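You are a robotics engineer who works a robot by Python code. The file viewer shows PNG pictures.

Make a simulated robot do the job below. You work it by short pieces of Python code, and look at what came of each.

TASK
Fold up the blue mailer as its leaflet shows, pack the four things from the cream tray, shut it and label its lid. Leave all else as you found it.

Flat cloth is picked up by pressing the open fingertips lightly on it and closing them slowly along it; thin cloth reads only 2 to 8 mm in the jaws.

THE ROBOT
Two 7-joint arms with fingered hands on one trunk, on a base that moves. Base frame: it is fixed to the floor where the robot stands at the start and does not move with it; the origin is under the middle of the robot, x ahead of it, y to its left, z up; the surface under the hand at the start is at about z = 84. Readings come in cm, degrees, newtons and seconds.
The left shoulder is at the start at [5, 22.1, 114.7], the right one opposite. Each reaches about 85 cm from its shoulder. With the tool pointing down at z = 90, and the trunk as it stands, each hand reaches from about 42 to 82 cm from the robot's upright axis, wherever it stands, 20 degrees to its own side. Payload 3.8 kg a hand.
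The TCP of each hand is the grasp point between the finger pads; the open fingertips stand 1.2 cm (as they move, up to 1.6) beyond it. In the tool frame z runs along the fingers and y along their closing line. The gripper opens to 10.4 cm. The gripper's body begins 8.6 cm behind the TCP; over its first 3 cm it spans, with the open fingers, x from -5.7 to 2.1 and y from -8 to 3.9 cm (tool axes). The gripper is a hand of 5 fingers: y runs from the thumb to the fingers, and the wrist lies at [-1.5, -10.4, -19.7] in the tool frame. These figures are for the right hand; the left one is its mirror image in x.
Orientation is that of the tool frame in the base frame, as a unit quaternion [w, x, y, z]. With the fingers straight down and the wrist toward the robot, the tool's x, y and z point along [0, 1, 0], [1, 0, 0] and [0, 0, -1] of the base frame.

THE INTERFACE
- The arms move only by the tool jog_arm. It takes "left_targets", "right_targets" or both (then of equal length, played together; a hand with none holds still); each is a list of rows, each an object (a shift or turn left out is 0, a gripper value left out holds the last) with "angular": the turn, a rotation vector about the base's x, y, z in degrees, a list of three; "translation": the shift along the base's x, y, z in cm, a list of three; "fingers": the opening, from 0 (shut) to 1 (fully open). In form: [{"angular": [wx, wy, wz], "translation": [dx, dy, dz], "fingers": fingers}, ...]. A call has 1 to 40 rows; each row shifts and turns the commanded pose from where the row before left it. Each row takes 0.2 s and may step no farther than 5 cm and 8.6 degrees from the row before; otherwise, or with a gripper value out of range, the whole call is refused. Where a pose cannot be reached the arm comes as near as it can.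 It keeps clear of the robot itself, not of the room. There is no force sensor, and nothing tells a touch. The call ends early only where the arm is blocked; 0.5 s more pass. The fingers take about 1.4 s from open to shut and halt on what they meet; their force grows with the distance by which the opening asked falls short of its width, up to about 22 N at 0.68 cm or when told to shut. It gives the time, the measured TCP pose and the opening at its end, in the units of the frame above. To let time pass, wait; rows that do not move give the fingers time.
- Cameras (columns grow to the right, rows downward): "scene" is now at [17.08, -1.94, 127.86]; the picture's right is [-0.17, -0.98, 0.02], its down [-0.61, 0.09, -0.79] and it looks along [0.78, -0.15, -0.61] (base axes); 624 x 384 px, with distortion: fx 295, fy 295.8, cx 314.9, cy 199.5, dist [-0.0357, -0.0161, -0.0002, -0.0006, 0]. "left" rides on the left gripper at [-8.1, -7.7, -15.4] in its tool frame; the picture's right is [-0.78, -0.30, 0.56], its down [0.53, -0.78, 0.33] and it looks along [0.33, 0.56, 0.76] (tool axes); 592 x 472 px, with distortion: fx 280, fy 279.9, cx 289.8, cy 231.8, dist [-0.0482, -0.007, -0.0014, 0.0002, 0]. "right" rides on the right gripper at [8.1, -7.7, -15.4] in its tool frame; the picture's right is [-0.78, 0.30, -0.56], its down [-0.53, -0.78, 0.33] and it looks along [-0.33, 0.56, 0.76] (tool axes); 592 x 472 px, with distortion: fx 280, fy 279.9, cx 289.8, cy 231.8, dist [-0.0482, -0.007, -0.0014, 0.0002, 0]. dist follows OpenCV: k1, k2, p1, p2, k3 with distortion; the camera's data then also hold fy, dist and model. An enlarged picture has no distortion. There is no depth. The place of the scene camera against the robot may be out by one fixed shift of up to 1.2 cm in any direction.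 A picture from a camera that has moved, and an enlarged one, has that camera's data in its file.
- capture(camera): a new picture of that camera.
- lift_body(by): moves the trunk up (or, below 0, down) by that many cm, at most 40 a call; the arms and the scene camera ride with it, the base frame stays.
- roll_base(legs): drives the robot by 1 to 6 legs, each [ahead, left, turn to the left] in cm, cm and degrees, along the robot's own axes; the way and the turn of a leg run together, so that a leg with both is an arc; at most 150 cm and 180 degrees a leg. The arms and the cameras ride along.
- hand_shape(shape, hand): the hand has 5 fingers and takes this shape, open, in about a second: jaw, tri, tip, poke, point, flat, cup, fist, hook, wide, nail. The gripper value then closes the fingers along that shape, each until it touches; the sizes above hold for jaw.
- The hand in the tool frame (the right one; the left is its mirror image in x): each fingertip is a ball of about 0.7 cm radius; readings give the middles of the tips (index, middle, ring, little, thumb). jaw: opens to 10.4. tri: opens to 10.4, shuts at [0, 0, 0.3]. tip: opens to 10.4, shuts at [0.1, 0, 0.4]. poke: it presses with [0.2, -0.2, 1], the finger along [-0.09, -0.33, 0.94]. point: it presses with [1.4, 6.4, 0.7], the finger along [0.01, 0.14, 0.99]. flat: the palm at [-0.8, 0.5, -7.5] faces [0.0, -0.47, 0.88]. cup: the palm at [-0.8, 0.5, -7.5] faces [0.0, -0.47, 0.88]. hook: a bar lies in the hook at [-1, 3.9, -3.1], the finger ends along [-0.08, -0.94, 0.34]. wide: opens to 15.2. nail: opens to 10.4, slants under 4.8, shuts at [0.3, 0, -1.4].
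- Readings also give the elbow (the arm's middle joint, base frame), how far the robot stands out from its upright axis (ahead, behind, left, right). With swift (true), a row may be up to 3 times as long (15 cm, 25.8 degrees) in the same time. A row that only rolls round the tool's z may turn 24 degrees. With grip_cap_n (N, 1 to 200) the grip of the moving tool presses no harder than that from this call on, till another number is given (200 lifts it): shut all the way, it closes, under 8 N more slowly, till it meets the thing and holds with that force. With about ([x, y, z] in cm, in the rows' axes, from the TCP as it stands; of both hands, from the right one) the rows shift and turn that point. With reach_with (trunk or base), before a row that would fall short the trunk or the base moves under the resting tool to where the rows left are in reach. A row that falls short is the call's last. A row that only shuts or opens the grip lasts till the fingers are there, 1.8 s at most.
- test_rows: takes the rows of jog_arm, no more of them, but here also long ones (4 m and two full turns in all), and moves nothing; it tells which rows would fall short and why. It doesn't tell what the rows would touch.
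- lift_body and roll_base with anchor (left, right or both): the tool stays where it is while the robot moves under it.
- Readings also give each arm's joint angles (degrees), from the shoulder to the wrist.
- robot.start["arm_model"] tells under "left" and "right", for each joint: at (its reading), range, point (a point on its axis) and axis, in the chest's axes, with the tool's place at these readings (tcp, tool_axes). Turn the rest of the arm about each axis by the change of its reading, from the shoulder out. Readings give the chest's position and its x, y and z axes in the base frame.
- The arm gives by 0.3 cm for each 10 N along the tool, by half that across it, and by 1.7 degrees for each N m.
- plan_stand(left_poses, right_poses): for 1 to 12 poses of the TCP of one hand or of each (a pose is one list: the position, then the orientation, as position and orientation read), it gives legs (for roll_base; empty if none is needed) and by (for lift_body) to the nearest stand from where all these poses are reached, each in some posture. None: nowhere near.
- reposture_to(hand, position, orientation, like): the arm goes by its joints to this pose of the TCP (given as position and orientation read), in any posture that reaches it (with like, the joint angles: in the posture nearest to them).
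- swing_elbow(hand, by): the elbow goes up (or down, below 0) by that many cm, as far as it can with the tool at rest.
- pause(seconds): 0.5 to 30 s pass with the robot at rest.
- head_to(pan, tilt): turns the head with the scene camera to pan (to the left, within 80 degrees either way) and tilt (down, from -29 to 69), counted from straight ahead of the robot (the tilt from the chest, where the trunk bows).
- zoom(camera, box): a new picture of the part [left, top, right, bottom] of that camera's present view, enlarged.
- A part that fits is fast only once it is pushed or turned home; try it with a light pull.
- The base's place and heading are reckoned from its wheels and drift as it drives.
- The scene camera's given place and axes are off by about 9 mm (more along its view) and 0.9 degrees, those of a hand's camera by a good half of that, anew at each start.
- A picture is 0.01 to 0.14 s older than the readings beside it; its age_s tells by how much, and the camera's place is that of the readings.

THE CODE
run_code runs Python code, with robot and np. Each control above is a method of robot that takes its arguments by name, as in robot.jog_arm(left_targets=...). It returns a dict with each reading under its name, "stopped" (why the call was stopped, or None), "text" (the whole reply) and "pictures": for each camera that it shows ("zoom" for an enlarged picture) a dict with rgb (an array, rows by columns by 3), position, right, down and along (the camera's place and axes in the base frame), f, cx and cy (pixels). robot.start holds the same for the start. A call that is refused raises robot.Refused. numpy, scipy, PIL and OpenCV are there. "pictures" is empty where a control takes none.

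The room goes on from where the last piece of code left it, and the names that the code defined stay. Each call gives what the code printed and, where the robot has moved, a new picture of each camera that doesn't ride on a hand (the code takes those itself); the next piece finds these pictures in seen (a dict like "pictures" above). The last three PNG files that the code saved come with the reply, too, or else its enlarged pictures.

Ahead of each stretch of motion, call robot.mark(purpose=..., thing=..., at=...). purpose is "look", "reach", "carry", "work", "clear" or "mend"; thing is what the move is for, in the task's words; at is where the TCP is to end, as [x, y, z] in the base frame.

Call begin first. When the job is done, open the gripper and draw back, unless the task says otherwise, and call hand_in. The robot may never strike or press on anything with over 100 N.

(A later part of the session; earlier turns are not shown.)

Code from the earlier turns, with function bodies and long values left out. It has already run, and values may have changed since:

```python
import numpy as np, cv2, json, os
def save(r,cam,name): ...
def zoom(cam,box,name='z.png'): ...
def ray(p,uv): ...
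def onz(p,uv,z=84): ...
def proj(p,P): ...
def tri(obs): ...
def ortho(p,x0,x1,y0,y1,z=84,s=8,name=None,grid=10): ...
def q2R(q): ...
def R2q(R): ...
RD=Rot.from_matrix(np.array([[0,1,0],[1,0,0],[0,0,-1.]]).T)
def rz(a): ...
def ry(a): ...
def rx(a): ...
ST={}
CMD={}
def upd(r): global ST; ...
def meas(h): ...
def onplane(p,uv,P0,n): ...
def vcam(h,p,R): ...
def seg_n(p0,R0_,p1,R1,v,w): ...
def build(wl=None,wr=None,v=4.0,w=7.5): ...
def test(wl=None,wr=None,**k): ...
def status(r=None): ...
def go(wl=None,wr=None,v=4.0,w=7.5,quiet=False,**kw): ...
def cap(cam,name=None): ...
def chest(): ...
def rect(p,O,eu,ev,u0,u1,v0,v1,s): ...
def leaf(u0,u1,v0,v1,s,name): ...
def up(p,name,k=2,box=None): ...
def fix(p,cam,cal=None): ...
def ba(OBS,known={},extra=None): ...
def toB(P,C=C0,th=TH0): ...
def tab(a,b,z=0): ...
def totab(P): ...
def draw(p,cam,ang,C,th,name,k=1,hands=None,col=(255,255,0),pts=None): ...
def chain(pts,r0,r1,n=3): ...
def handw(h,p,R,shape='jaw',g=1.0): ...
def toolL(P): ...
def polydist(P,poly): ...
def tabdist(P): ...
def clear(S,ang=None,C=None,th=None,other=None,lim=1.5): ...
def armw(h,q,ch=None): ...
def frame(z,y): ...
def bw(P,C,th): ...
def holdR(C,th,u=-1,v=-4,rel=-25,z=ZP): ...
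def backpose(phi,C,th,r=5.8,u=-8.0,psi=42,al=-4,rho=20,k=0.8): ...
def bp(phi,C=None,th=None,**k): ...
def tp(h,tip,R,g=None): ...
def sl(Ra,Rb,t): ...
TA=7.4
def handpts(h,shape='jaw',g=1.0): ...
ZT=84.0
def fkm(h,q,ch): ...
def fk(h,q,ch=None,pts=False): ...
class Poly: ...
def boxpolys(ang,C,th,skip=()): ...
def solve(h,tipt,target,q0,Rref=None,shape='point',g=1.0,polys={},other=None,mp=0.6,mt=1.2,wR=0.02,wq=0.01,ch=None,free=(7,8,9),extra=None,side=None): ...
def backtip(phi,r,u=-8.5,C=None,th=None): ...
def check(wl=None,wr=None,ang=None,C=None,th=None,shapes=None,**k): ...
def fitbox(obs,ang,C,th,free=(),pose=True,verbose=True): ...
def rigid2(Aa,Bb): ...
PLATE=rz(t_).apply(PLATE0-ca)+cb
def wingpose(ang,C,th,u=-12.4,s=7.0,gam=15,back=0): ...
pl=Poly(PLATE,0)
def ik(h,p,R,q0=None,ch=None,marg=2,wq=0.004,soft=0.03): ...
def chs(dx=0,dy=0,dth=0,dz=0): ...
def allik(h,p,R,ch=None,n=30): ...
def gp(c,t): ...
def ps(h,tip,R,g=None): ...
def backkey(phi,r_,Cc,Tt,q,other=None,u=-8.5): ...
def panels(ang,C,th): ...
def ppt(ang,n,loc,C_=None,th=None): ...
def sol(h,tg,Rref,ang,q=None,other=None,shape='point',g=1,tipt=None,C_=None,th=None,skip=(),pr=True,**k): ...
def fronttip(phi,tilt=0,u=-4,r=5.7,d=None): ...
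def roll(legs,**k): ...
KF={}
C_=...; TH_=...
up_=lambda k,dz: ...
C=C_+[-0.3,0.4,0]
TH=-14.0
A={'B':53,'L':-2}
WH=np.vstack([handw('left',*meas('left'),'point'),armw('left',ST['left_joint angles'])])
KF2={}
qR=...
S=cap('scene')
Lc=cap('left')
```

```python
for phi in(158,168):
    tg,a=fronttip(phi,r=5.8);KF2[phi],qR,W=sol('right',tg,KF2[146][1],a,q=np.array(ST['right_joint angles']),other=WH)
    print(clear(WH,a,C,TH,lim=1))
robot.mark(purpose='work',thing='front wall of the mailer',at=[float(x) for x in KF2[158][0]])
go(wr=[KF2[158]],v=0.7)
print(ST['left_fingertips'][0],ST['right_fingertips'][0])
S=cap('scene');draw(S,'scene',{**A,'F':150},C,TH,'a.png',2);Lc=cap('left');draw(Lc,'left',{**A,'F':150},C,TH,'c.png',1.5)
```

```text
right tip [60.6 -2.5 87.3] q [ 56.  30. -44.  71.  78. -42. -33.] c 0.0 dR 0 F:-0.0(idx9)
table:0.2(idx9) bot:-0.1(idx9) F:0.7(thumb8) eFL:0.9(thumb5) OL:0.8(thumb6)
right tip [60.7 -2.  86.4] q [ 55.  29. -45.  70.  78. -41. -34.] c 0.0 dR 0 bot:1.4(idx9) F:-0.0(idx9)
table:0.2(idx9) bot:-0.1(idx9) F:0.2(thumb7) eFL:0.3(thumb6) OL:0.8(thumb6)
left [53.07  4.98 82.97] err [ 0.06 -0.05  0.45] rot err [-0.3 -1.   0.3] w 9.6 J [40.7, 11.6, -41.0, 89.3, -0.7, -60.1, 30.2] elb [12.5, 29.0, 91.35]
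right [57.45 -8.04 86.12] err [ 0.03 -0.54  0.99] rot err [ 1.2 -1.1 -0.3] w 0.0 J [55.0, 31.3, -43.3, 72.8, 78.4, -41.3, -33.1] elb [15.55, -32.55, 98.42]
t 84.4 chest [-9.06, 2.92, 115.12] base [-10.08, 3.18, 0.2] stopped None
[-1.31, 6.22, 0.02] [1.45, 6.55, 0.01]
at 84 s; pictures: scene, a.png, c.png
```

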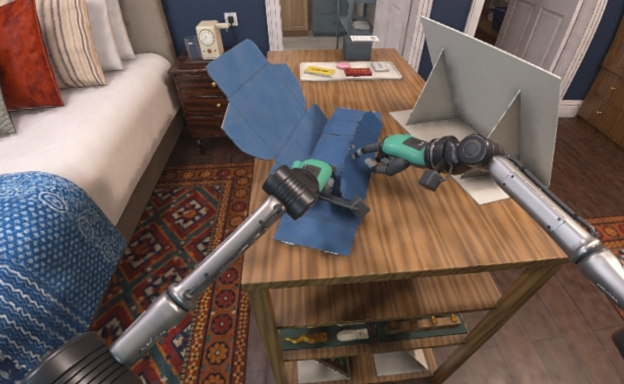

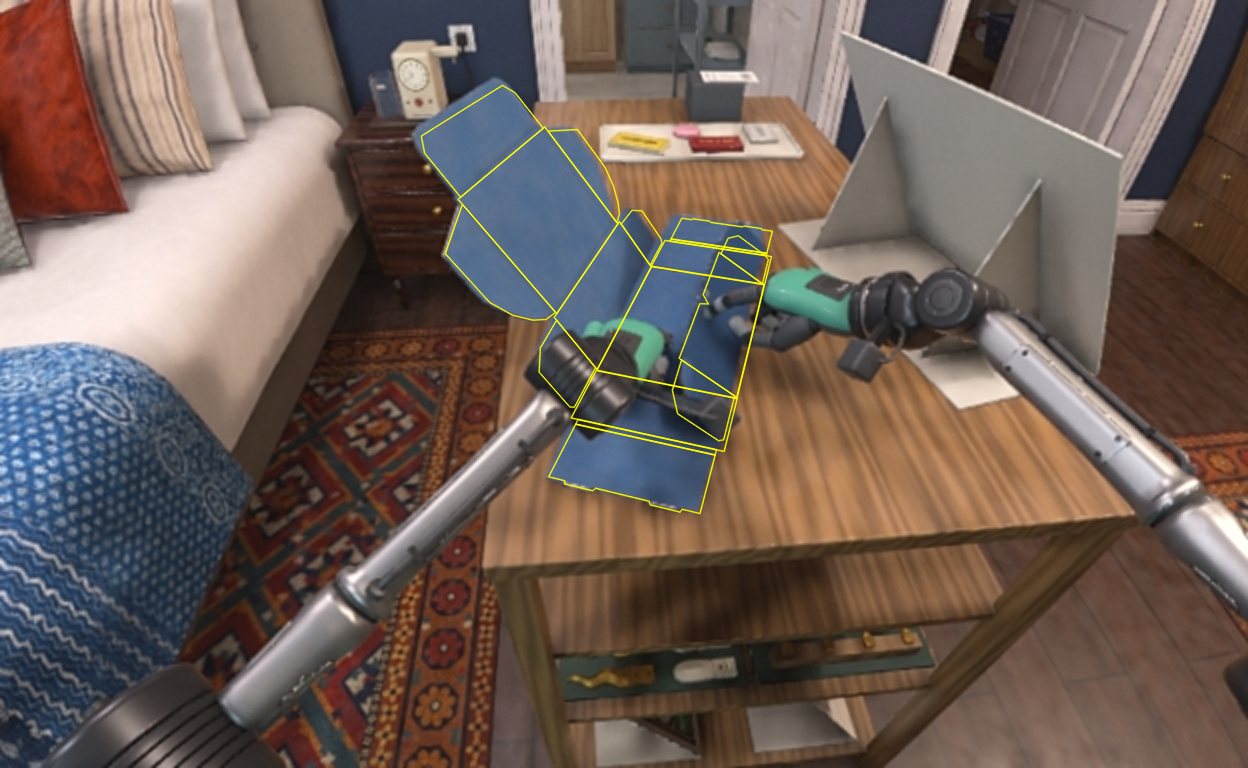

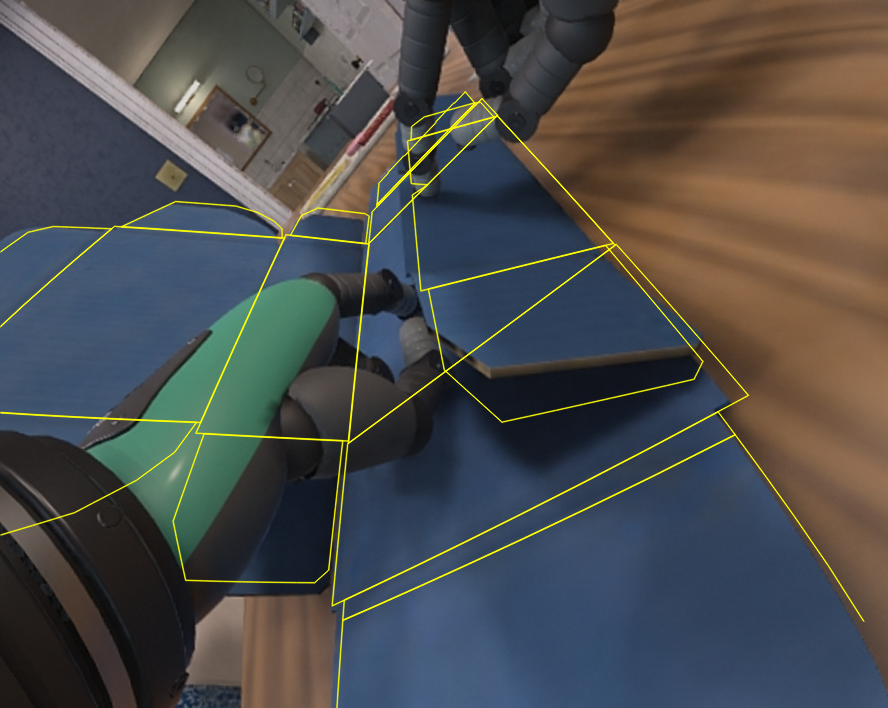

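```python
robot.mark(purpose='clear',thing='front wall of the mailer',at=[float(x) for x in KF2[58][0]])
go(wr=[KF2[k] for k in(138,120,100,80,58)],v=1.8)
S=cap('scene');draw(S,'scene',{**A,'F':80},C,TH,'a.png',2);Lc=cap('left');draw(Lc,'left',{**A,'F':80},C,TH,'c.png',1.5)
Zb=zoom('scene',[260,95,470,260],'b.png')
```

```text
left [53.14  4.98 82.81] err [ 0.13 -0.05  0.29] rot err [-0.4 -1.  -0. ] w 9.6 J [40.7, 11.6, -41.1, 89.5, -0.5, -60.0, 30.0] elb [12.7, 28.96, 91.37]
right [ 55.98 -15.51  84.7 ] err [-0.04 -0.13  0.04] rot err [0.  0.2 0.1] w 0.0 J [38.5, 33.0, -23.0, 70.1, 109.4, -41.9, -72.9] elb [10.27, -33.99, 94.53]
t 86.6 chest [-8.93, 3.04, 115.26] base [-10.08, 3.19, 0.2] stopped None
at 87 s; pictures: scene, a.png, c.png, b.png
```

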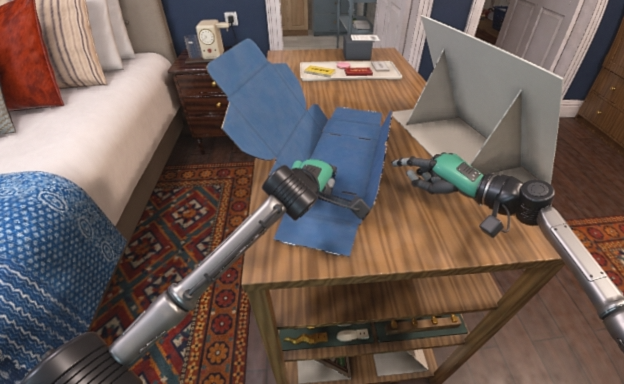

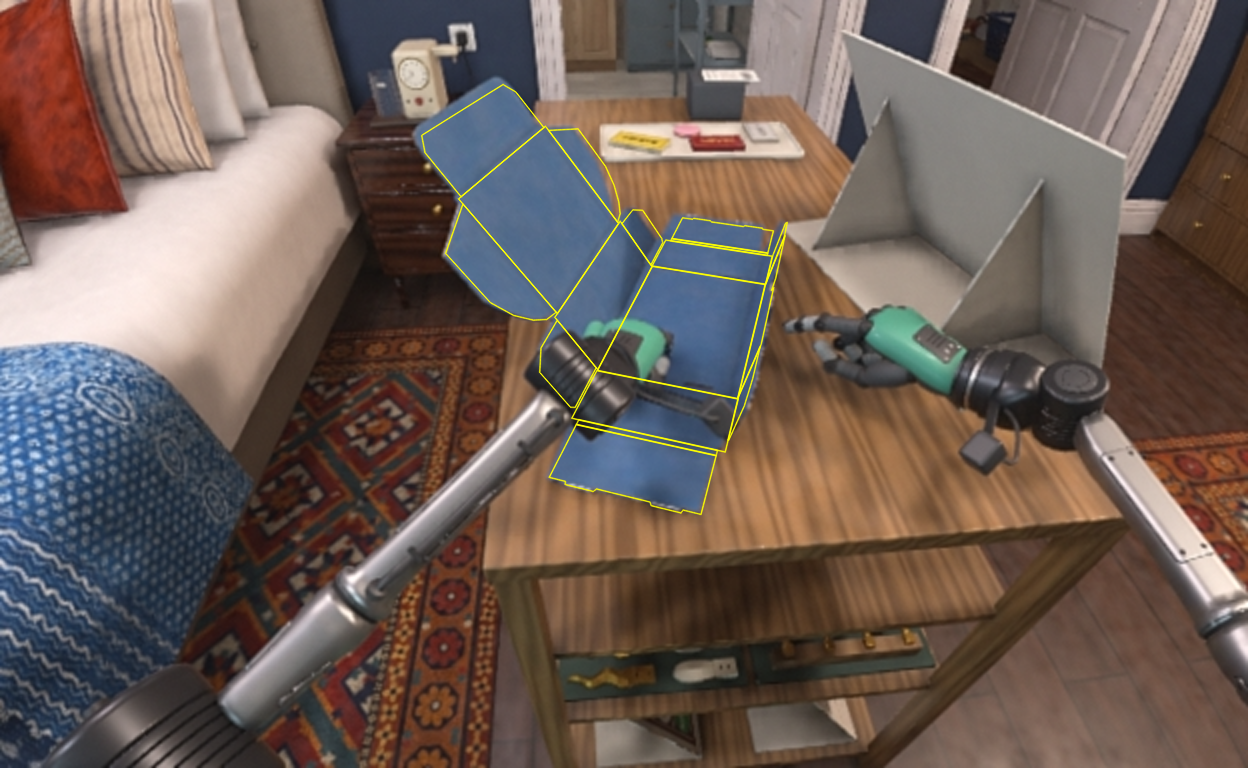

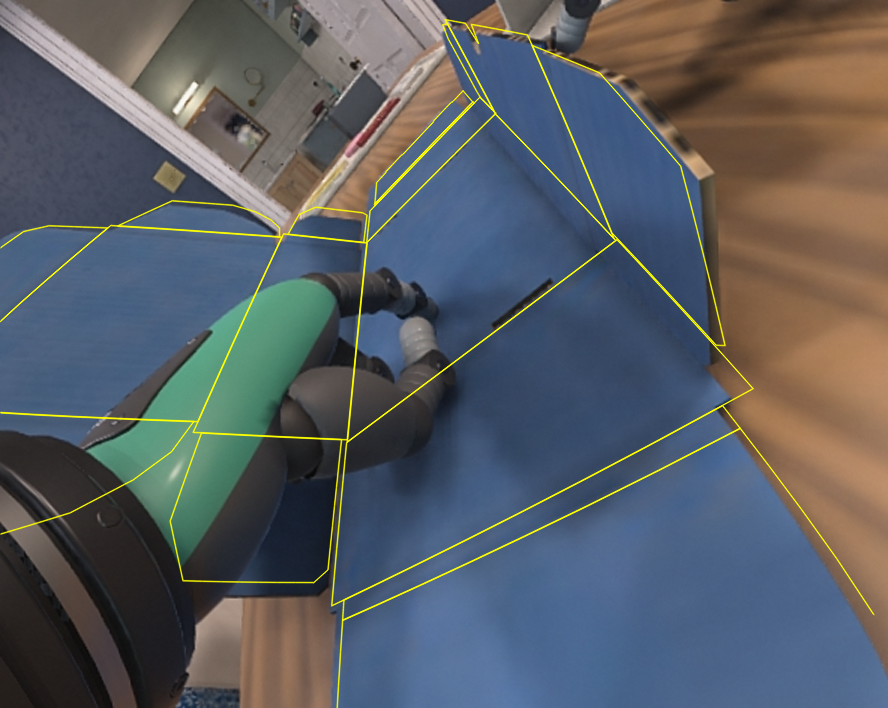

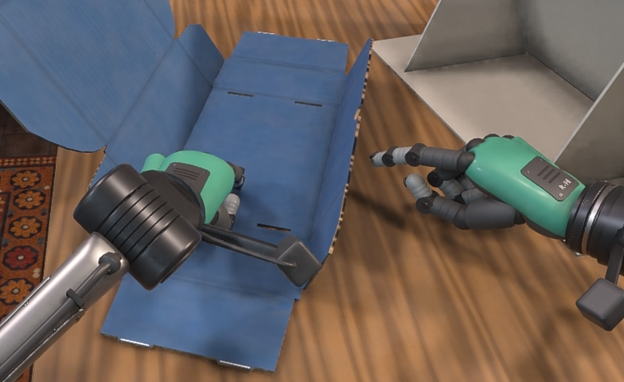

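```python
A,C,TH=fitbox([('scene',Zb,[('IL',(7.1,7.1),(100,333)),('IL',(-7.1,7.1),(274,371)),('IR',(-7.1,7.1),(244,32)),('IR',(7.1,7.1),(349,44)),('bot',(11.1,5.65),(229,93)),('bot',(11.1,-5.65),(321,105)),('bot',(-11.1,-5.65),(290,229)),('eFR',3,(371,40)),('eBR',3,(199,25))]),
('left',Lc,[('OL',(-7.85,7.8),(486,267)),('bot',(-11.1,-5.65),(367,187)),('bot',(-11.1,-2.45),(329,219)),('eFL',3,(470,120)),('F',(11.5,7.5),(352,24))]),
('scene',S,[('WL',5,(222,129)),('WR',5,(286,64))])],{'B':53,'L':-2,'F':80,'eFL':-5},C,TH,['B','F','eFL'])
draw(S,'scene',A,C,TH,'a.png',2)
def wallgrip(ang,C_,th,u=-4.2,r=4.9,gam=14,back=0):
    R,t=panels(ang,C_,th)[1]['F'];g=np.radians(gam)   # F frame: x=-u, y up the wall, z inward
    Rt=R*frame([-np.sin(g),-np.cos(g),0],[0,0,1]);return t+R.apply([-u,r,-0.13])-back*Rt.apply([0,0,1]),Rt
CF=tab(10,-12,0.25);THF=-98.0;print(CF)
A90={**A,'F':88}
path=[(A,C,TH),(A90,C+[-7,2.2,0],TH-1),(A90,np.array([50,4.2,84.25]),TH-10),(A90,np.array([45,5.5,84.25]),TH-30),(A90,np.array([43,5.9,84.25]),TH-56),(A90,CF,THF)]
q=np.array(ST['right_joint angles']);KM=[]
for a,c,t in path:
    p,R=wallgrip(a,c,t);q,e1,e2=ik('right',p,R,q);KM.append((p,R,0.0))
    P=np.vstack([v for k,v in panels(a,c,t)[0].items()])
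    print(round(t),p,q.round(0),round(e1,1),round(e2,1),'plate',pl.d(P).min().round(1),'minx',P[:,0].min().round(),clear(np.vstack([handw('right',p,R,'jaw',0.05),armw('right',q)]),a,c,t,lim=5))
```

```text
C [65.25 -0.04 84.25] th -12.9 {'B': np.float64(54.1), 'L': -2, 'F': np.float64(75.0), 'eFL': np.float64(-2.1)} res [-0.2 -0.1 -0.1  0.   0.1  0.2 -0.   0.4 -0.2  0.1  0.1  0.4 -0.1  0.2 -0.5 -0.1  0.1 -0.   0.2 -0.2  0.  -0.2 -0.1 -0.2 -0.1 -0.5  0.2 -0.1 -0.3 -0.6 -0.2
 -0.2]
[42.46  5.99 84.25]
-13 [59.1  -8.06 88.95] [ 69.  23. -43.  52.  90. -63. -73.] 0.0 0.0 plate 2.5 minx 37.0 table:3.7(thumb9) bot:3.8(idx9) F:0.1(idx9)
-14 [52.23 -4.69 89.14] [ 66.  29. -50.  78.  74. -66. -47.] 0.0 0.0 plate 6.5 minx 30.0 table:4.0(idx9) bot:3.7(idx9) F:0.1(mid9)
-23 [42.98 -1.62 89.14] [ 56.  36. -50. 106.  58. -67. -18.] 0.0 0.0 plate 8.3 minx 22.0 table:4.0(idx9) bot:3.7(idx9) F:0.1(mid9)
-43 [36.41  2.43 89.14] [ 50.  30. -54. 121.  31. -82.  15.] 0.0 0.0 plate 7.2 minx 20.0 table:4.0(idx9) bot:3.7(idx9) F:0.1(mid9)
-69 [33.93  6.91 89.14] [  51.   13.  -62.  117.    9. -103.   41.] 0.0 0.0 plate 7.8 minx 27.0 table:4.0(idx9) bot:3.7(idx9) F:0.1(mid9)
-98 [35.02 11.27 89.14] [  37.  -17.  -51.   95.  -31. -113.   41.] 0.0 0.0 plate 8.8 minx 32.0 table:4.0(idx9) bot:3.7(idx9) F:0.1(mid9)
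at 87 s; pictures: a.png
```

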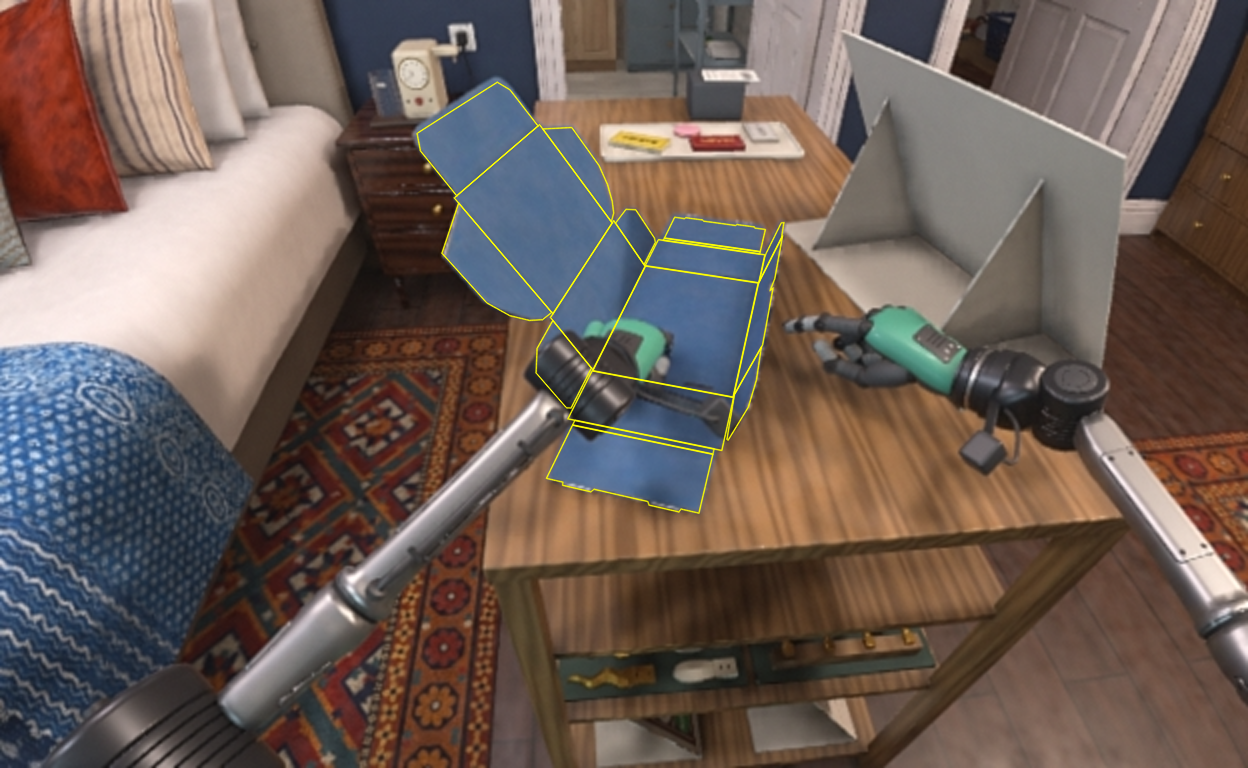

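```python
A={'B':54,'L':-2,'F':76,'eFL':-4};GAM=9
pg,Rg=wallgrip(A,C,TH,gam=GAM);ph,_=wallgrip(A,C,TH,gam=GAM,back=5.5)
p,R,_=CMD['right'];pl_,Rl_,_=CMD['left']
RLp=rz(-35)*ry(-25)*RD
WL=[(pl_+[-1,0.5,5],Rl_,None),ps('left',(46,14,96),sl(Rl_,RLp,0.4)),ps('left',(36,26,97),sl(Rl_,RLp,0.8)),ps('left',(33,33,97),RLp)]
WR=[(p+[-0.5,-0.5,3],R,None),(p*0.6+ph*0.4+[-1,-1.5,3],sl(R,Rg,0.4),None),(p*0.2+ph*0.8+[0,-1,1.5],sl(R,Rg,0.8),None),(ph,Rg,None)]
check(WL,WR,A,C,TH,lim=1.5);print('open',clear(handw('right',ph,Rg,'jaw',1),A,C,TH,lim=4))
t=test(WL,WR)
if 'every row' in t['text']:
    robot.mark(purpose='reach',thing='front wall of the mailer',at=[float(x) for x in pg])
    go(WL,WR,v=3.5)
    r=robot.hand_shape(shape='jaw',hand='right');upd(r);CMD['right'][2]=1.0
    S=cap('scene');draw(S,'scene',A,C,TH,'a.png',2);Rr=cap('right');draw(Rr,'right',A,C,TH,'c.png',1.5)
```

```text
12 left [29.1 37.3 94.5] [-19.  34.  45. 130.  89. -70. -38.] 
12 right [58.  -9.1 94.2] [ 75.  24. -44.  52.  92. -71. -67.] 
open board:3.7(wrist)
13 rows: every row is in reach
left fingertips at the last pose, as now bent (base frame): [[32.9, 32.8, 97.1], [27.2, 39.7, 99.5], [27.7, 41.2, 99.8], [28.3, 42.2, 100.2], [29.5, 34.7, 98.2]]
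right fingertips at the last pose, as now bent (base frame): [[58.1, -2.9, 95.6], [57.7, -11.2, 99.8], [59.0, -12.0, 100.5], [60.0, -12.4, 101.1], [56.5, -6.3, 97.4]]
left [29.1  37.08 94.63] err [ 0.02 -0.2   0.14] rot err [-0.  -0.2 -0.2] w 0.0 J [-27.7, 40.4, 47.3, 130.1, 94.6, -61.4, -38.0] elb [-15.46, 45.69, 96.41]
right [58.06 -9.24 94.31] err [ 0.07 -0.17  0.07] rot err [-0.3  0.1 -0.3] w 0.0 J [75.0, 24.6, -44.5, 52.4, 92.3, -70.8, -66.7] elb [21.2, -29.35, 106.09]
t 90.1 chest [-8.79, 3.05, 115.37] base [-10.08, 3.2, 0.2] stopped None
at 92 s; pictures: scene, a.png, c.png
```

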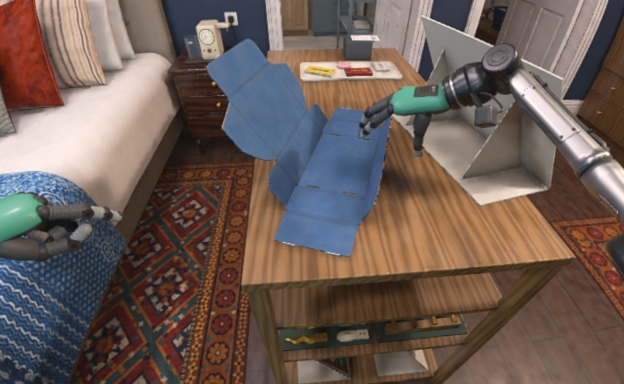

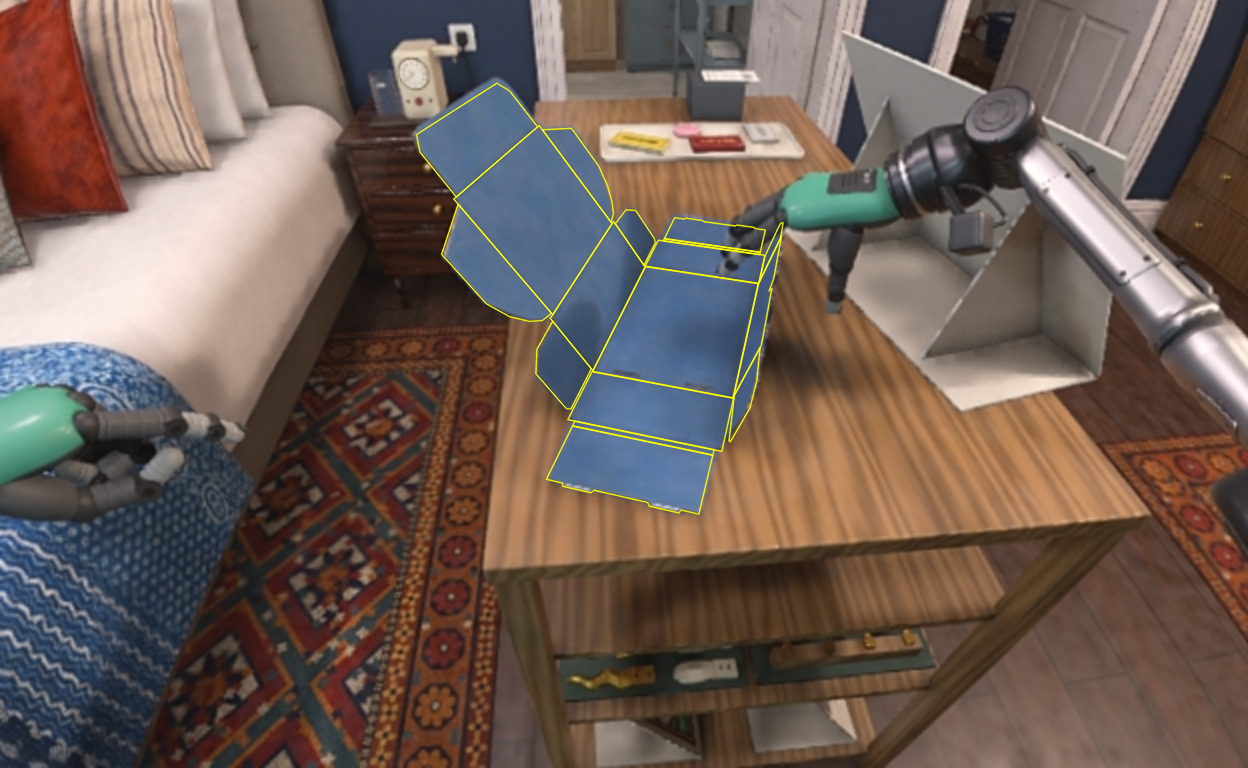

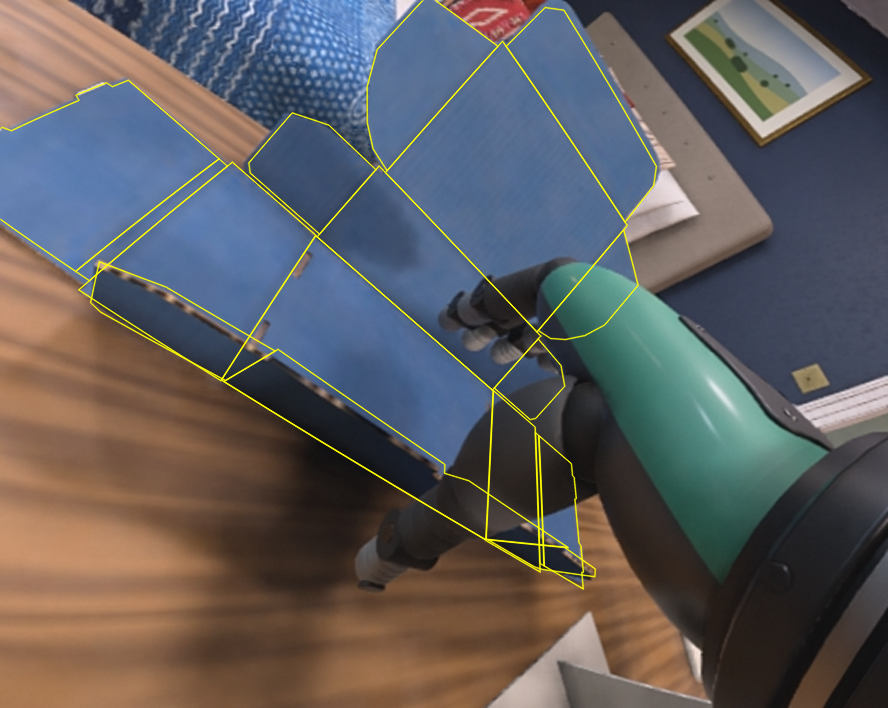

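```python
A['F']=74;A['eFL']=0
pg,Rg=wallgrip(A,C,TH,gam=GAM)
robot.mark(purpose='reach',thing='front wall of the mailer',at=[float(x) for x in pg])
go(wr=[(pg,Rg,0.35,5),(pg,Rg,0.0,1)],quiet=False)
print(ST['right_fingertips'])
A84={**A,'F':82}
def mvkeys(THF,CF):
    path=[(A84,C+[-7,2.2,0],TH-1),(A84,np.array([50,4.2,84.25]),TH-10),(A84,np.array([45.5,5.5,84.25]),TH-30),(A84,np.array([43.5,5.9,84.25]),TH-56),(A84,CF,THF)]
    return [(*wallgrip(a,c,t,gam=GAM),0.0) for a,c,t in path]
KM=mvkeys(THF,CF);t=test(wr=KM,v=3,w=5)
Rr=cap('right');draw(Rr,'right',A,C,TH,'c.png',1.5)
```

```text
left [29.13 37.04 94.63] err [ 0.05 -0.24  0.14] rot err [ 0.1 -0.1  0. ] w 0.0 J [-27.7, 40.5, 47.2, 130.1, 94.4, -61.4, -37.7] elb [-14.92, 45.89, 96.63]
right [59.06 -8.28 89.  ] err [-0.03 -0.14  0.08] rot err [-0.3  0.2 -0.2] w 0.05 J [72.4, 19.7, -43.0, 42.9, 93.1, -67.3, -75.7] elb [21.47, -27.17, 104.42]
t 95.3 chest [-8.78, 3.03, 115.37] base [-10.08, 3.19, 0.2] stopped None
[[0.56, 0.43, 0.3], [-1.13, 0.41, 0.33], [-2.8, 0.3, 0.05], [-4.32, 0.17, -1.16], [0.08, -0.89, 0.13]]
23 rows: every row is in reach
right fingertips at the last pose, as now bent (base frame): [[35.2, 11.7, 88.9], [34.9, 10.0, 89.2], [34.5, 8.4, 89.6], [34.0, 7.2, 91.1], [33.8, 11.3, 88.9]]
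at 95 s; pictures: scene, c.png
```

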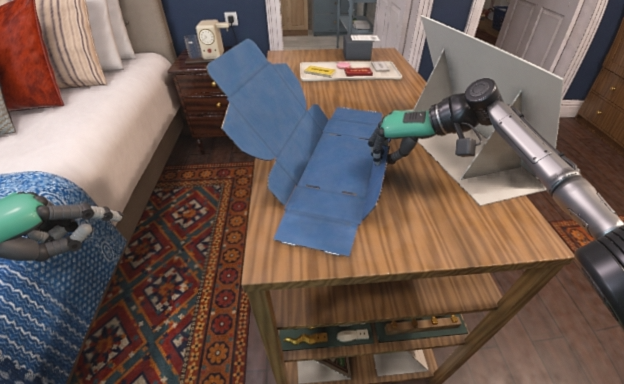

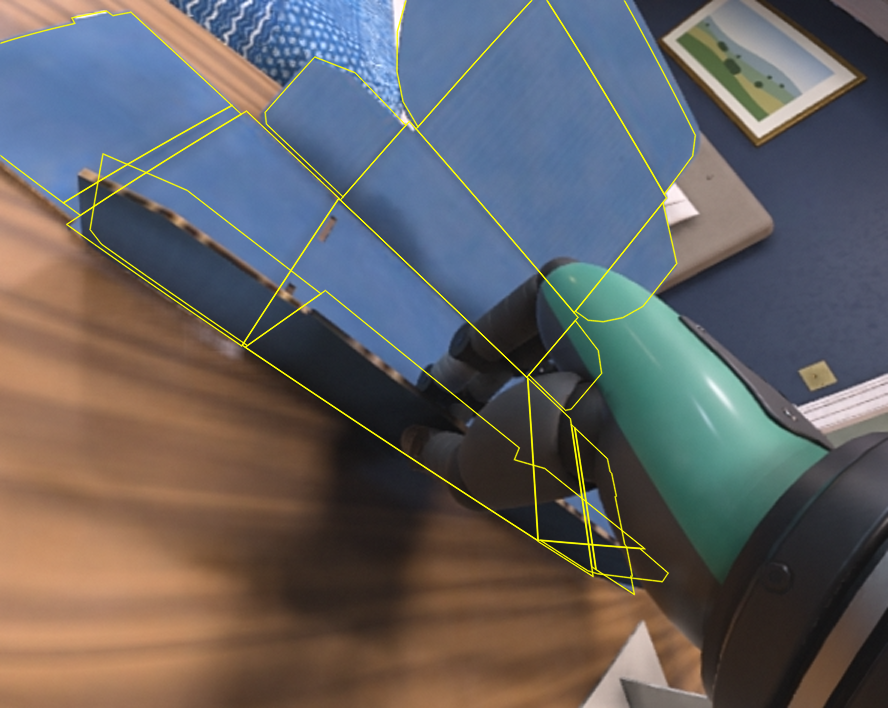

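```python
robot.mark(purpose='carry',thing='blue mailer',at=[float(x) for x in KM[-1][0]])
go(wr=KM[:3],v=2.4,w=4)
S=cap('scene');draw(S,'scene',A84,np.array([45.5,5.5,84.25]),TH-30,'a.png',2,pts=PLATE)
```

```text
left [29.13 37.03 94.64] err [ 0.05 -0.25  0.15] rot err [ 0.2 -0.1  0.1] w 0.0 J [-27.7, 40.5, 47.2, 130.1, 94.4, -61.4, -37.7] elb [-15.37, 45.98, 97.01]
right [36.57  1.98 89.33] err [ 0.01 -0.08  0.25] rot err [-0.1 -0.  -0.2] w 0.0 J [52.1, 38.2, -57.0, 123.5, 35.9, -69.6, 20.9] elb [12.93, -35.22, 98.41]
t 98.8 chest [-8.79, 3.01, 115.39] base [-10.08, 3.19, 0.2] stopped None
at 99 s; pictures: scene, a.png
```

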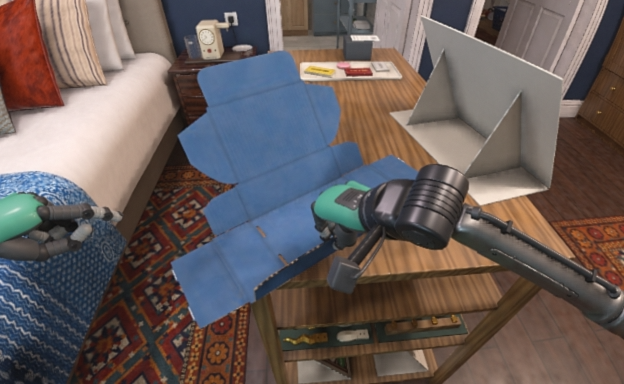

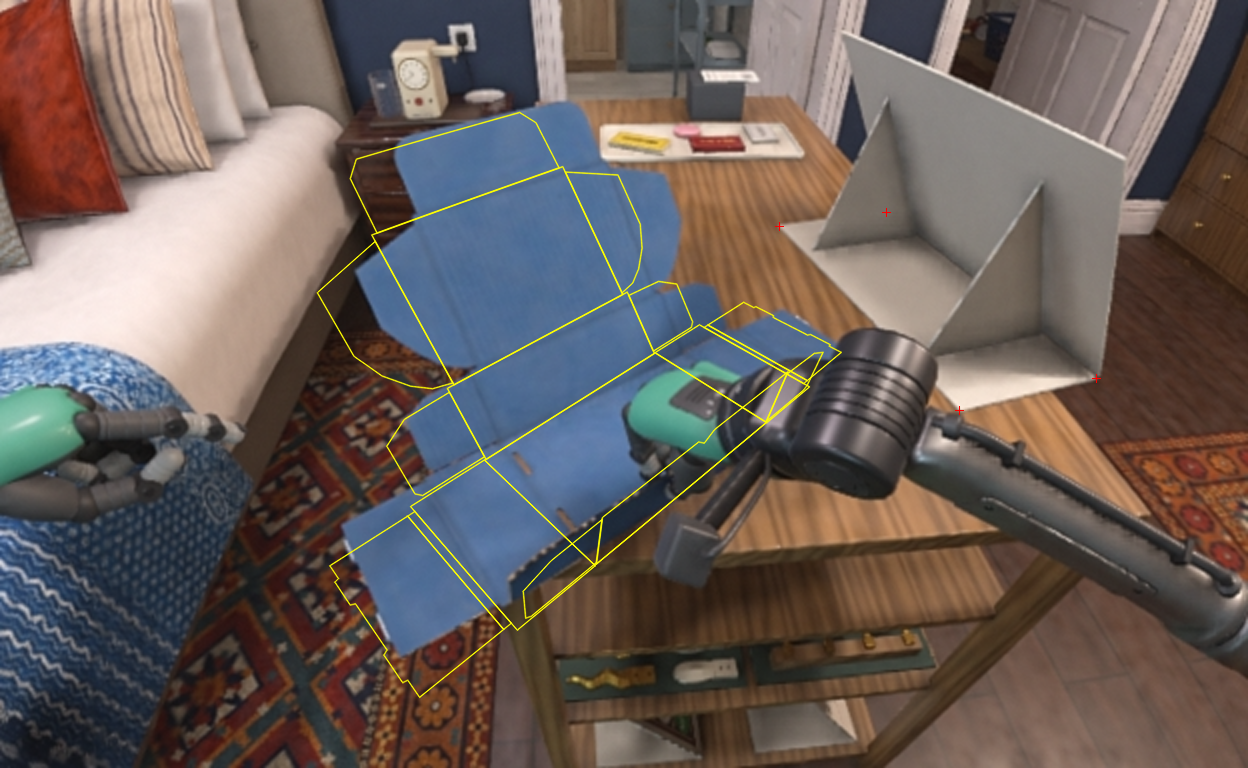

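```python
obs=[('scene',S,[('IL',(7.1,7.1),(171.5,263)),('IL',(-7.1,7.1),(199,327)),('IR',(-7.1,7.1),(388,155)),('WL',5,(177.5,136)),('WR',5,(333.5,87)),('bot',(-11.1,5.65),(256,226)),('eFL',3,(254,290))])]
A1,C1,TH1=fitbox(obs,A84,np.array([46.5,4,84.25]),-50,['B','F'])
pm,Rm_=meas('right');rel=rz(-TH1).apply(pm-C1);relR=rz(-TH1)*CMD['right'][1];print(rel)
def handat(c,t): p=bw(rel,c,t);p[2]=CMD['right'][0][2];return (p,rz(t)*relR,0.0)
KM2=[handat(np.array([44,5.2,84.25]),-72),handat(CF,THF)];t=test(wr=KM2,v=2.4,w=4)
if 'every row' in t['text']:
    go(wr=KM2,v=2.4,w=4)
    S=cap('scene');draw(S,'scene',A1,CF,THF,'a.png',2,pts=PLATE)
```

```text
C [45.87  4.36 84.25] th -51.0 {'B': np.float64(57.4), 'L': -2, 'F': np.float64(74.1), 'eFL': 0} res [-0.4 -0.1  0.   0.4  0.5  0.1 -0.1 -0.7 -0.2 -0.5  0.1  0.   0.1 -0.1]
[-4.   -8.73  5.08]
13 rows: every row is in reach
right fingertips at the last pose, as now bent (base frame): [[34.9, 11.6, 88.8], [34.8, 10.0, 89.1], [34.4, 8.2, 89.7], [34.4, 6.9, 91.1], [33.6, 11.0, 88.8]]
left [29.12 37.03 94.64] err [ 0.04 -0.25  0.15] rot err [ 0.2 -0.1  0.1] w 0.0 J [-27.7, 40.5, 47.3, 130.2, 94.4, -61.4, -37.6] elb [-15.74, 45.63, 96.85]
right [34.57 11.05 89.14] err [ 0.19 -0.11  0.06] rot err [-0.4  0.2 -0.3] w 0.0 J [54.1, 2.4, -68.4, 106.5, -1.3, -111.4, 62.4] elb [16.82, -17.56, 95.25]
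t 102.0 chest [-8.78, 3.01, 115.32] base [-10.08, 3.19, 0.2] stopped None
at 102 s; pictures: scene, a.png
```

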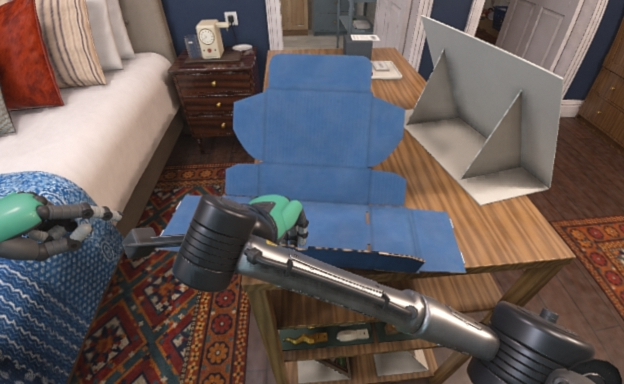

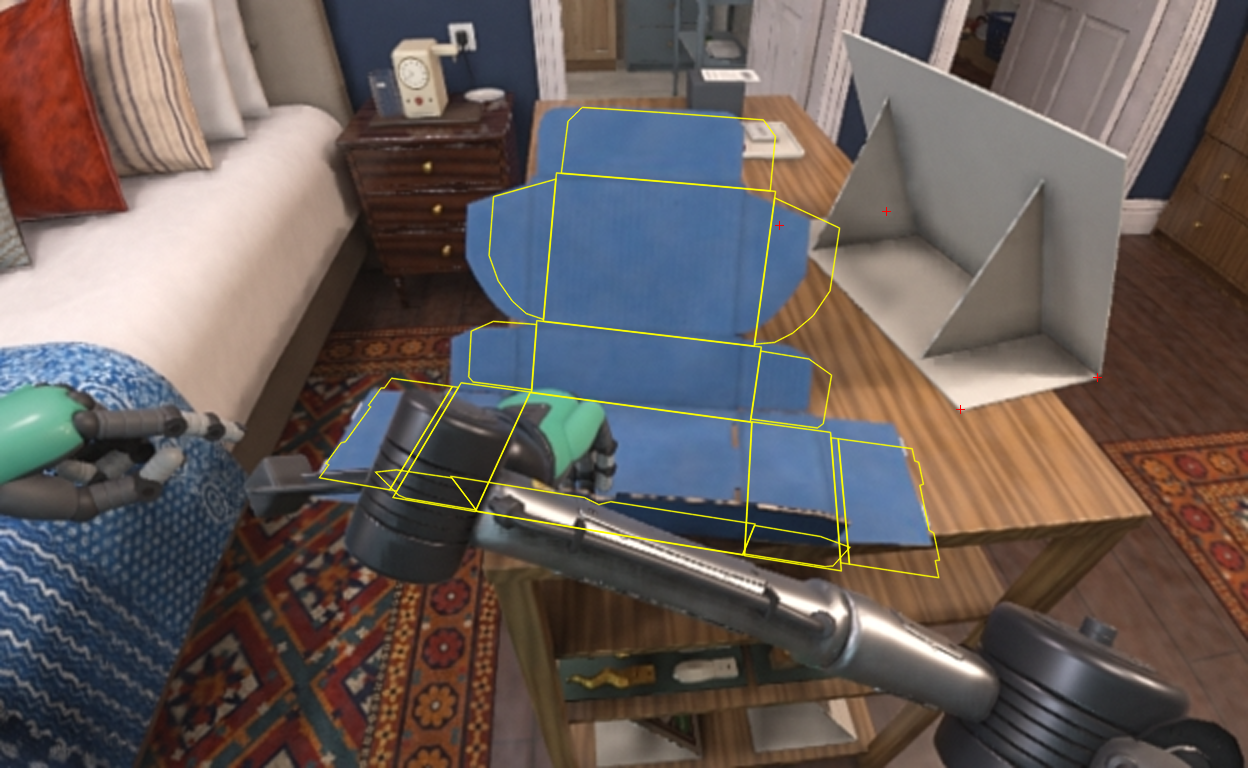

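```python
Za=zoom('scene',[330,150,490,290],'a.png');Zb=zoom('scene',[150,40,420,250],'b.png');Rr=cap('right','c.png')
```

```text
at 102 s; pictures: a.png, b.png, c.png
```

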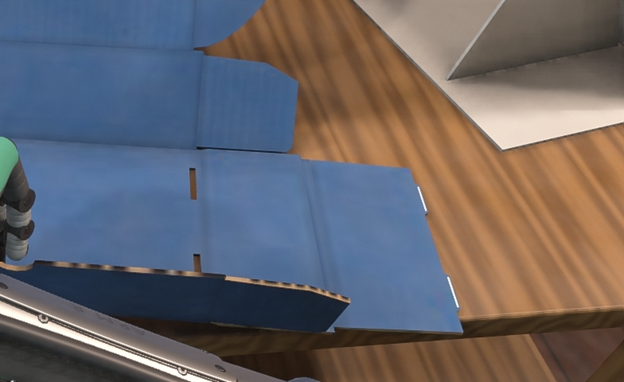

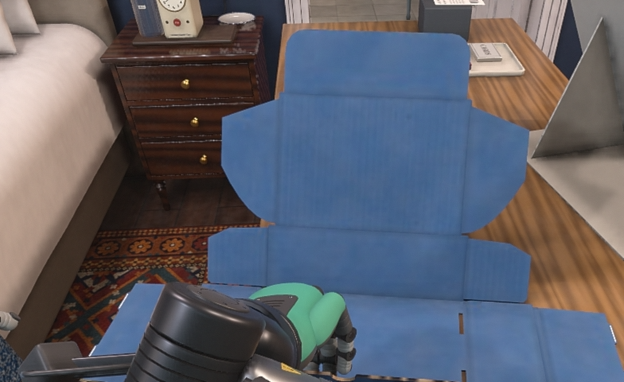

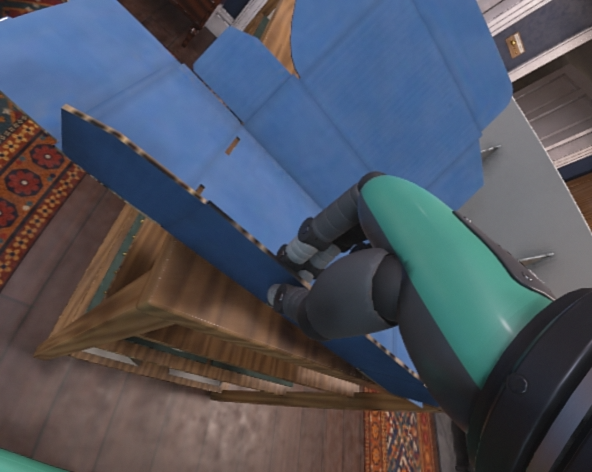

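```python
obs=[('scene',Za,[('IR',(-7.1,7.1),(411,168)),('IR',(7.1,7.1),(461,331)),('bot',(11.1,5.65),(193,168)),('bot',(11.1,2.45),(194,199)),('eBR',3,(298,82)),('eFR',3,(350,299)),('OR',(-7.85,7.8),(301,154)),('F',(-11.5,7.5),(226,275))]),
('scene',Zb,[('IL',(7.1,7.1),(137,283)),('WL',5,(222,117)),('WR',5,(528,130)),('eBL',3,(208,237))]),
('right',Rr,[('eFL',3,(65,106)),('eBL',3,(231,26)),('bot',(-11.1,5.65),(237,139)),('OL',(7.85,7.8),(185,64))])]
A,C,TH=fitbox(obs,A1,CF,-93,['B','F','L','eFL','eFR'])
print(totab(C),TH-TA,'corner',onz(fix(Rr,'right'),[(141,302)],ZT),onz(fix(Za,'scene'),[(470,316),(623,306)],ZT),totab(onz(fix(Za,'scene'),[(470,316),(623,306)],ZT)))
draw(S,'scene',A,C,TH,'a.png',2,pts=PLATE)
```

```text
C [42.88  6.37 84.25] th -92.3 {'B': np.float64(59.9), 'L': np.float64(-11.6), 'F': np.float64(75.9), 'eFL': np.float64(-0.2), 'eFR': np.float64(-0.9)} res [-0.2  0.   0.2  0.1 -0.   0.   0.   0.1  0.1 -0.1  0.1 -0.   0.   0.1  0.2 -0.  -0.1  0.1  0.4 -0.1  0.1 -0.1 -0.  -0.1  0.   0.  -0.  -0.4  0.2 -0.1 -0.3
 -0.3]
[[ 10.47 -11.68   0.25]] -99.71359983605056 corner [[30.8 17.  84. ]] [[ 36.07 -21.48  84.  ]
 [ 37.33 -31.55  84.  ]] [[  0.13 -38.41   0.  ]
 [  0.07 -48.56   0.  ]]
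at 102 s; pictures: a.png
```

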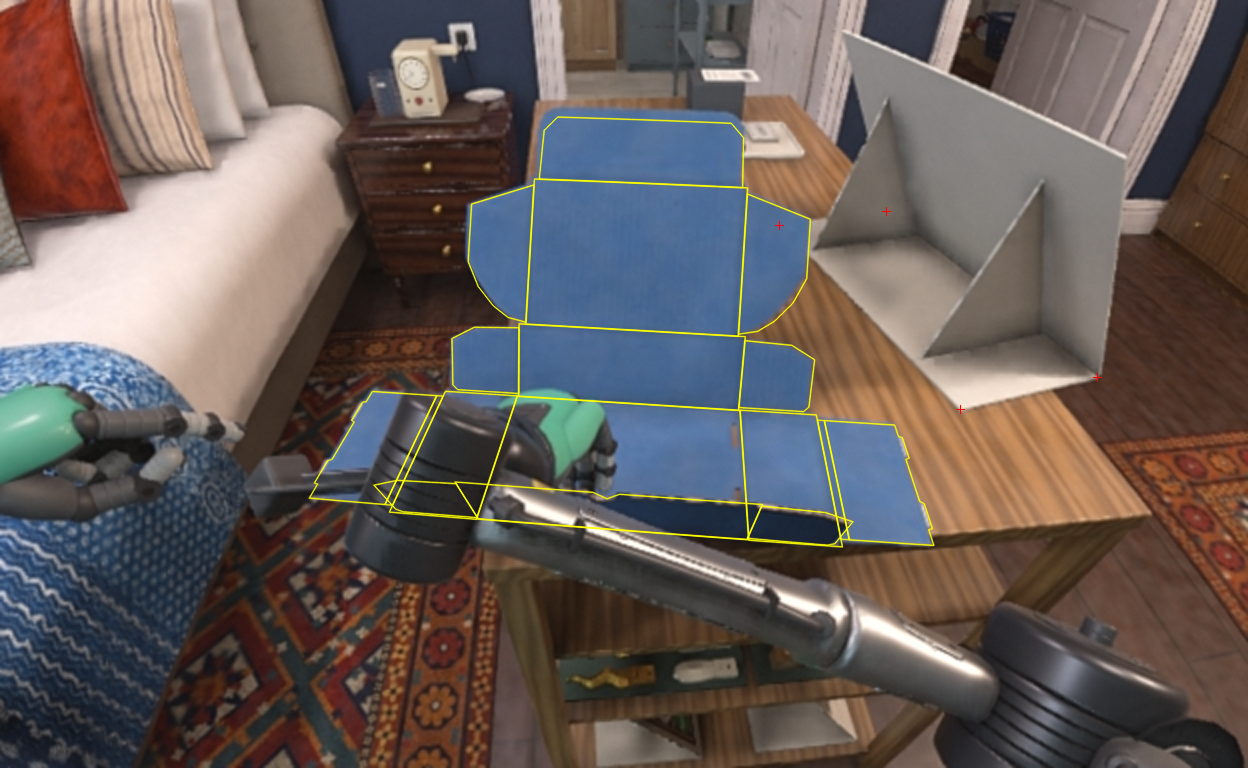

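```python
dd=rz(TA).apply([-2.5,-1.6,0]);p,R,_=CMD['right']
robot.mark(purpose='carry',thing='blue mailer',at=[float(x) for x in p+dd])
go(wr=[(p+dd,R,0.0)],v=1.5)
C=C+dd;A={'B':56,'L':-4,'F':75}
S=cap('scene');draw(S,'scene',A,C,TH,'a.png',2,pts=PLATE)
def jt(h,f,g):
    t={'i':np.array([0.6,0.7+5.2*g,0.35]),'m':np.array([-1.1,0.7+5.2*g,0.4]),'t':np.array([0,-0.8-5.1*g,0.25])}[f].copy()
    if h=='left': t[0]*=-1
    return t
def eartip(n,ang,eps,x=5.6,y=3.2,C_=None,th=None):
    a={**ang,n:eps};s={'eFL':1,'eFR':-1,'eBL':-1,'eBR':1}[n];return ppt(a,n,[-s*y,x,-0.95],C_,th),a
def bR(R): return rz(TH)*R
def toolR(z,y): return rz(TH)*frame(z,y)
kH,qL,WH=sol('left',bw([-2.5,-1.5,0.6],C,TH),rz(TH+15)*ry(-16)*RD,A,q=np.array(ST['left_joint angles']),free=(8,9))
G=0.4;q=np.array([30,30,-20,100,60,-50,0.]);KE={}
for eps,y,B in[(-12,4.2,56),(10,4.0,58),(35,3.6,62),(60,3.2,64),(85,3.0,63),(108,2.9,60),(128,2.9,57),(146,2.9,55)]:
    tg,a=eartip('eBR',{**A,'B':B},eps,y=y)
    if eps<0: a['eBR']=0
    KE[eps],q,W=sol('right',tg,toolR([-0.62,0.05,-0.78],[-0.15-0.003*eps,1,0]),a,q=q,other=WH,shape='jaw',g=G,tipt=jt('right','i',G),mp=0.3,mt=0.8,free=(7,8,9,18,19))
```

```text
left [29.12 37.04 94.65] err [ 0.04 -0.24  0.16] rot err [ 0.1 -0.1  0. ] w 0.0 J [-27.7, 40.5, 47.3, 130.2, 94.5, -61.4, -37.6] elb [-15.74, 45.63, 96.85]
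right [32.17  9.   89.25] err [ 0.07 -0.25  0.17] rot err [-0.1  0.  -0.1] w 0.0 J [51.8, 5.9, -69.2, 113.6, -2.2, -114.4, 62.9] elb [16.33, -19.15, 94.17]
t 102.8 chest [-8.78, 3.02, 115.32] base [-10.08, 3.19, 0.2] stopped None
left tip [39.2  7.  84.8] q [ 27.  22. -12.  99.  71. -83. -56.] c 0.01 dR 1 table:0.1(idx9) bot:-0.1(idx9)
right tip [ 51.8 -12.8  86.6] q [ 34.  32. -18.  97.  49. -67.  27.] c 0.09 dR 12 table:0.6(ring9) eBR:0.2(idx4) OR:1.3(thumb9)
right tip [ 49.8 -13.1  87.7] q [ 34.  31. -10.  88.  71. -73.  17.] c 0.18 dR 17 table:0.8(lit9) eBR:-0.0(idx9)
right tip [ 47.3 -12.5  88.6] q [ 20.  31.  -5. 105.  64. -61.  17.] c 0.01 dR 4 eBR:-0.0(idx9)
right tip [ 45.3 -10.9  89. ] q [ 15.  31.  -5. 112.  60. -59.  17.] c 0.0 dR 0 eBR:-0.0(idx9)
right tip [44.3 -8.6 89.4] q [ 15.  30.  -7. 114.  59. -58.  16.] c 0.0 dR 0 eBR:-0.0(idx9)
right tip [44.6 -6.4 89.6] q [ 16.  29. -10. 114.  58. -57.  14.] c 0.0 dR 0 eBR:-0.0(idx9)
right tip [45.4 -4.5 89.4] q [ 19.  27. -12. 111.  57. -56.  12.] c 0.0 dR 0 eBR:-0.0(idx9)
right tip [46.6 -3.2 88.9] q [ 21.  23. -16. 112.  43. -58.  19.] c 0.04 dR 8 B:1.5(ring9) eBR:-0.1(mid9)
at 103 s; pictures: scene, a.png
```

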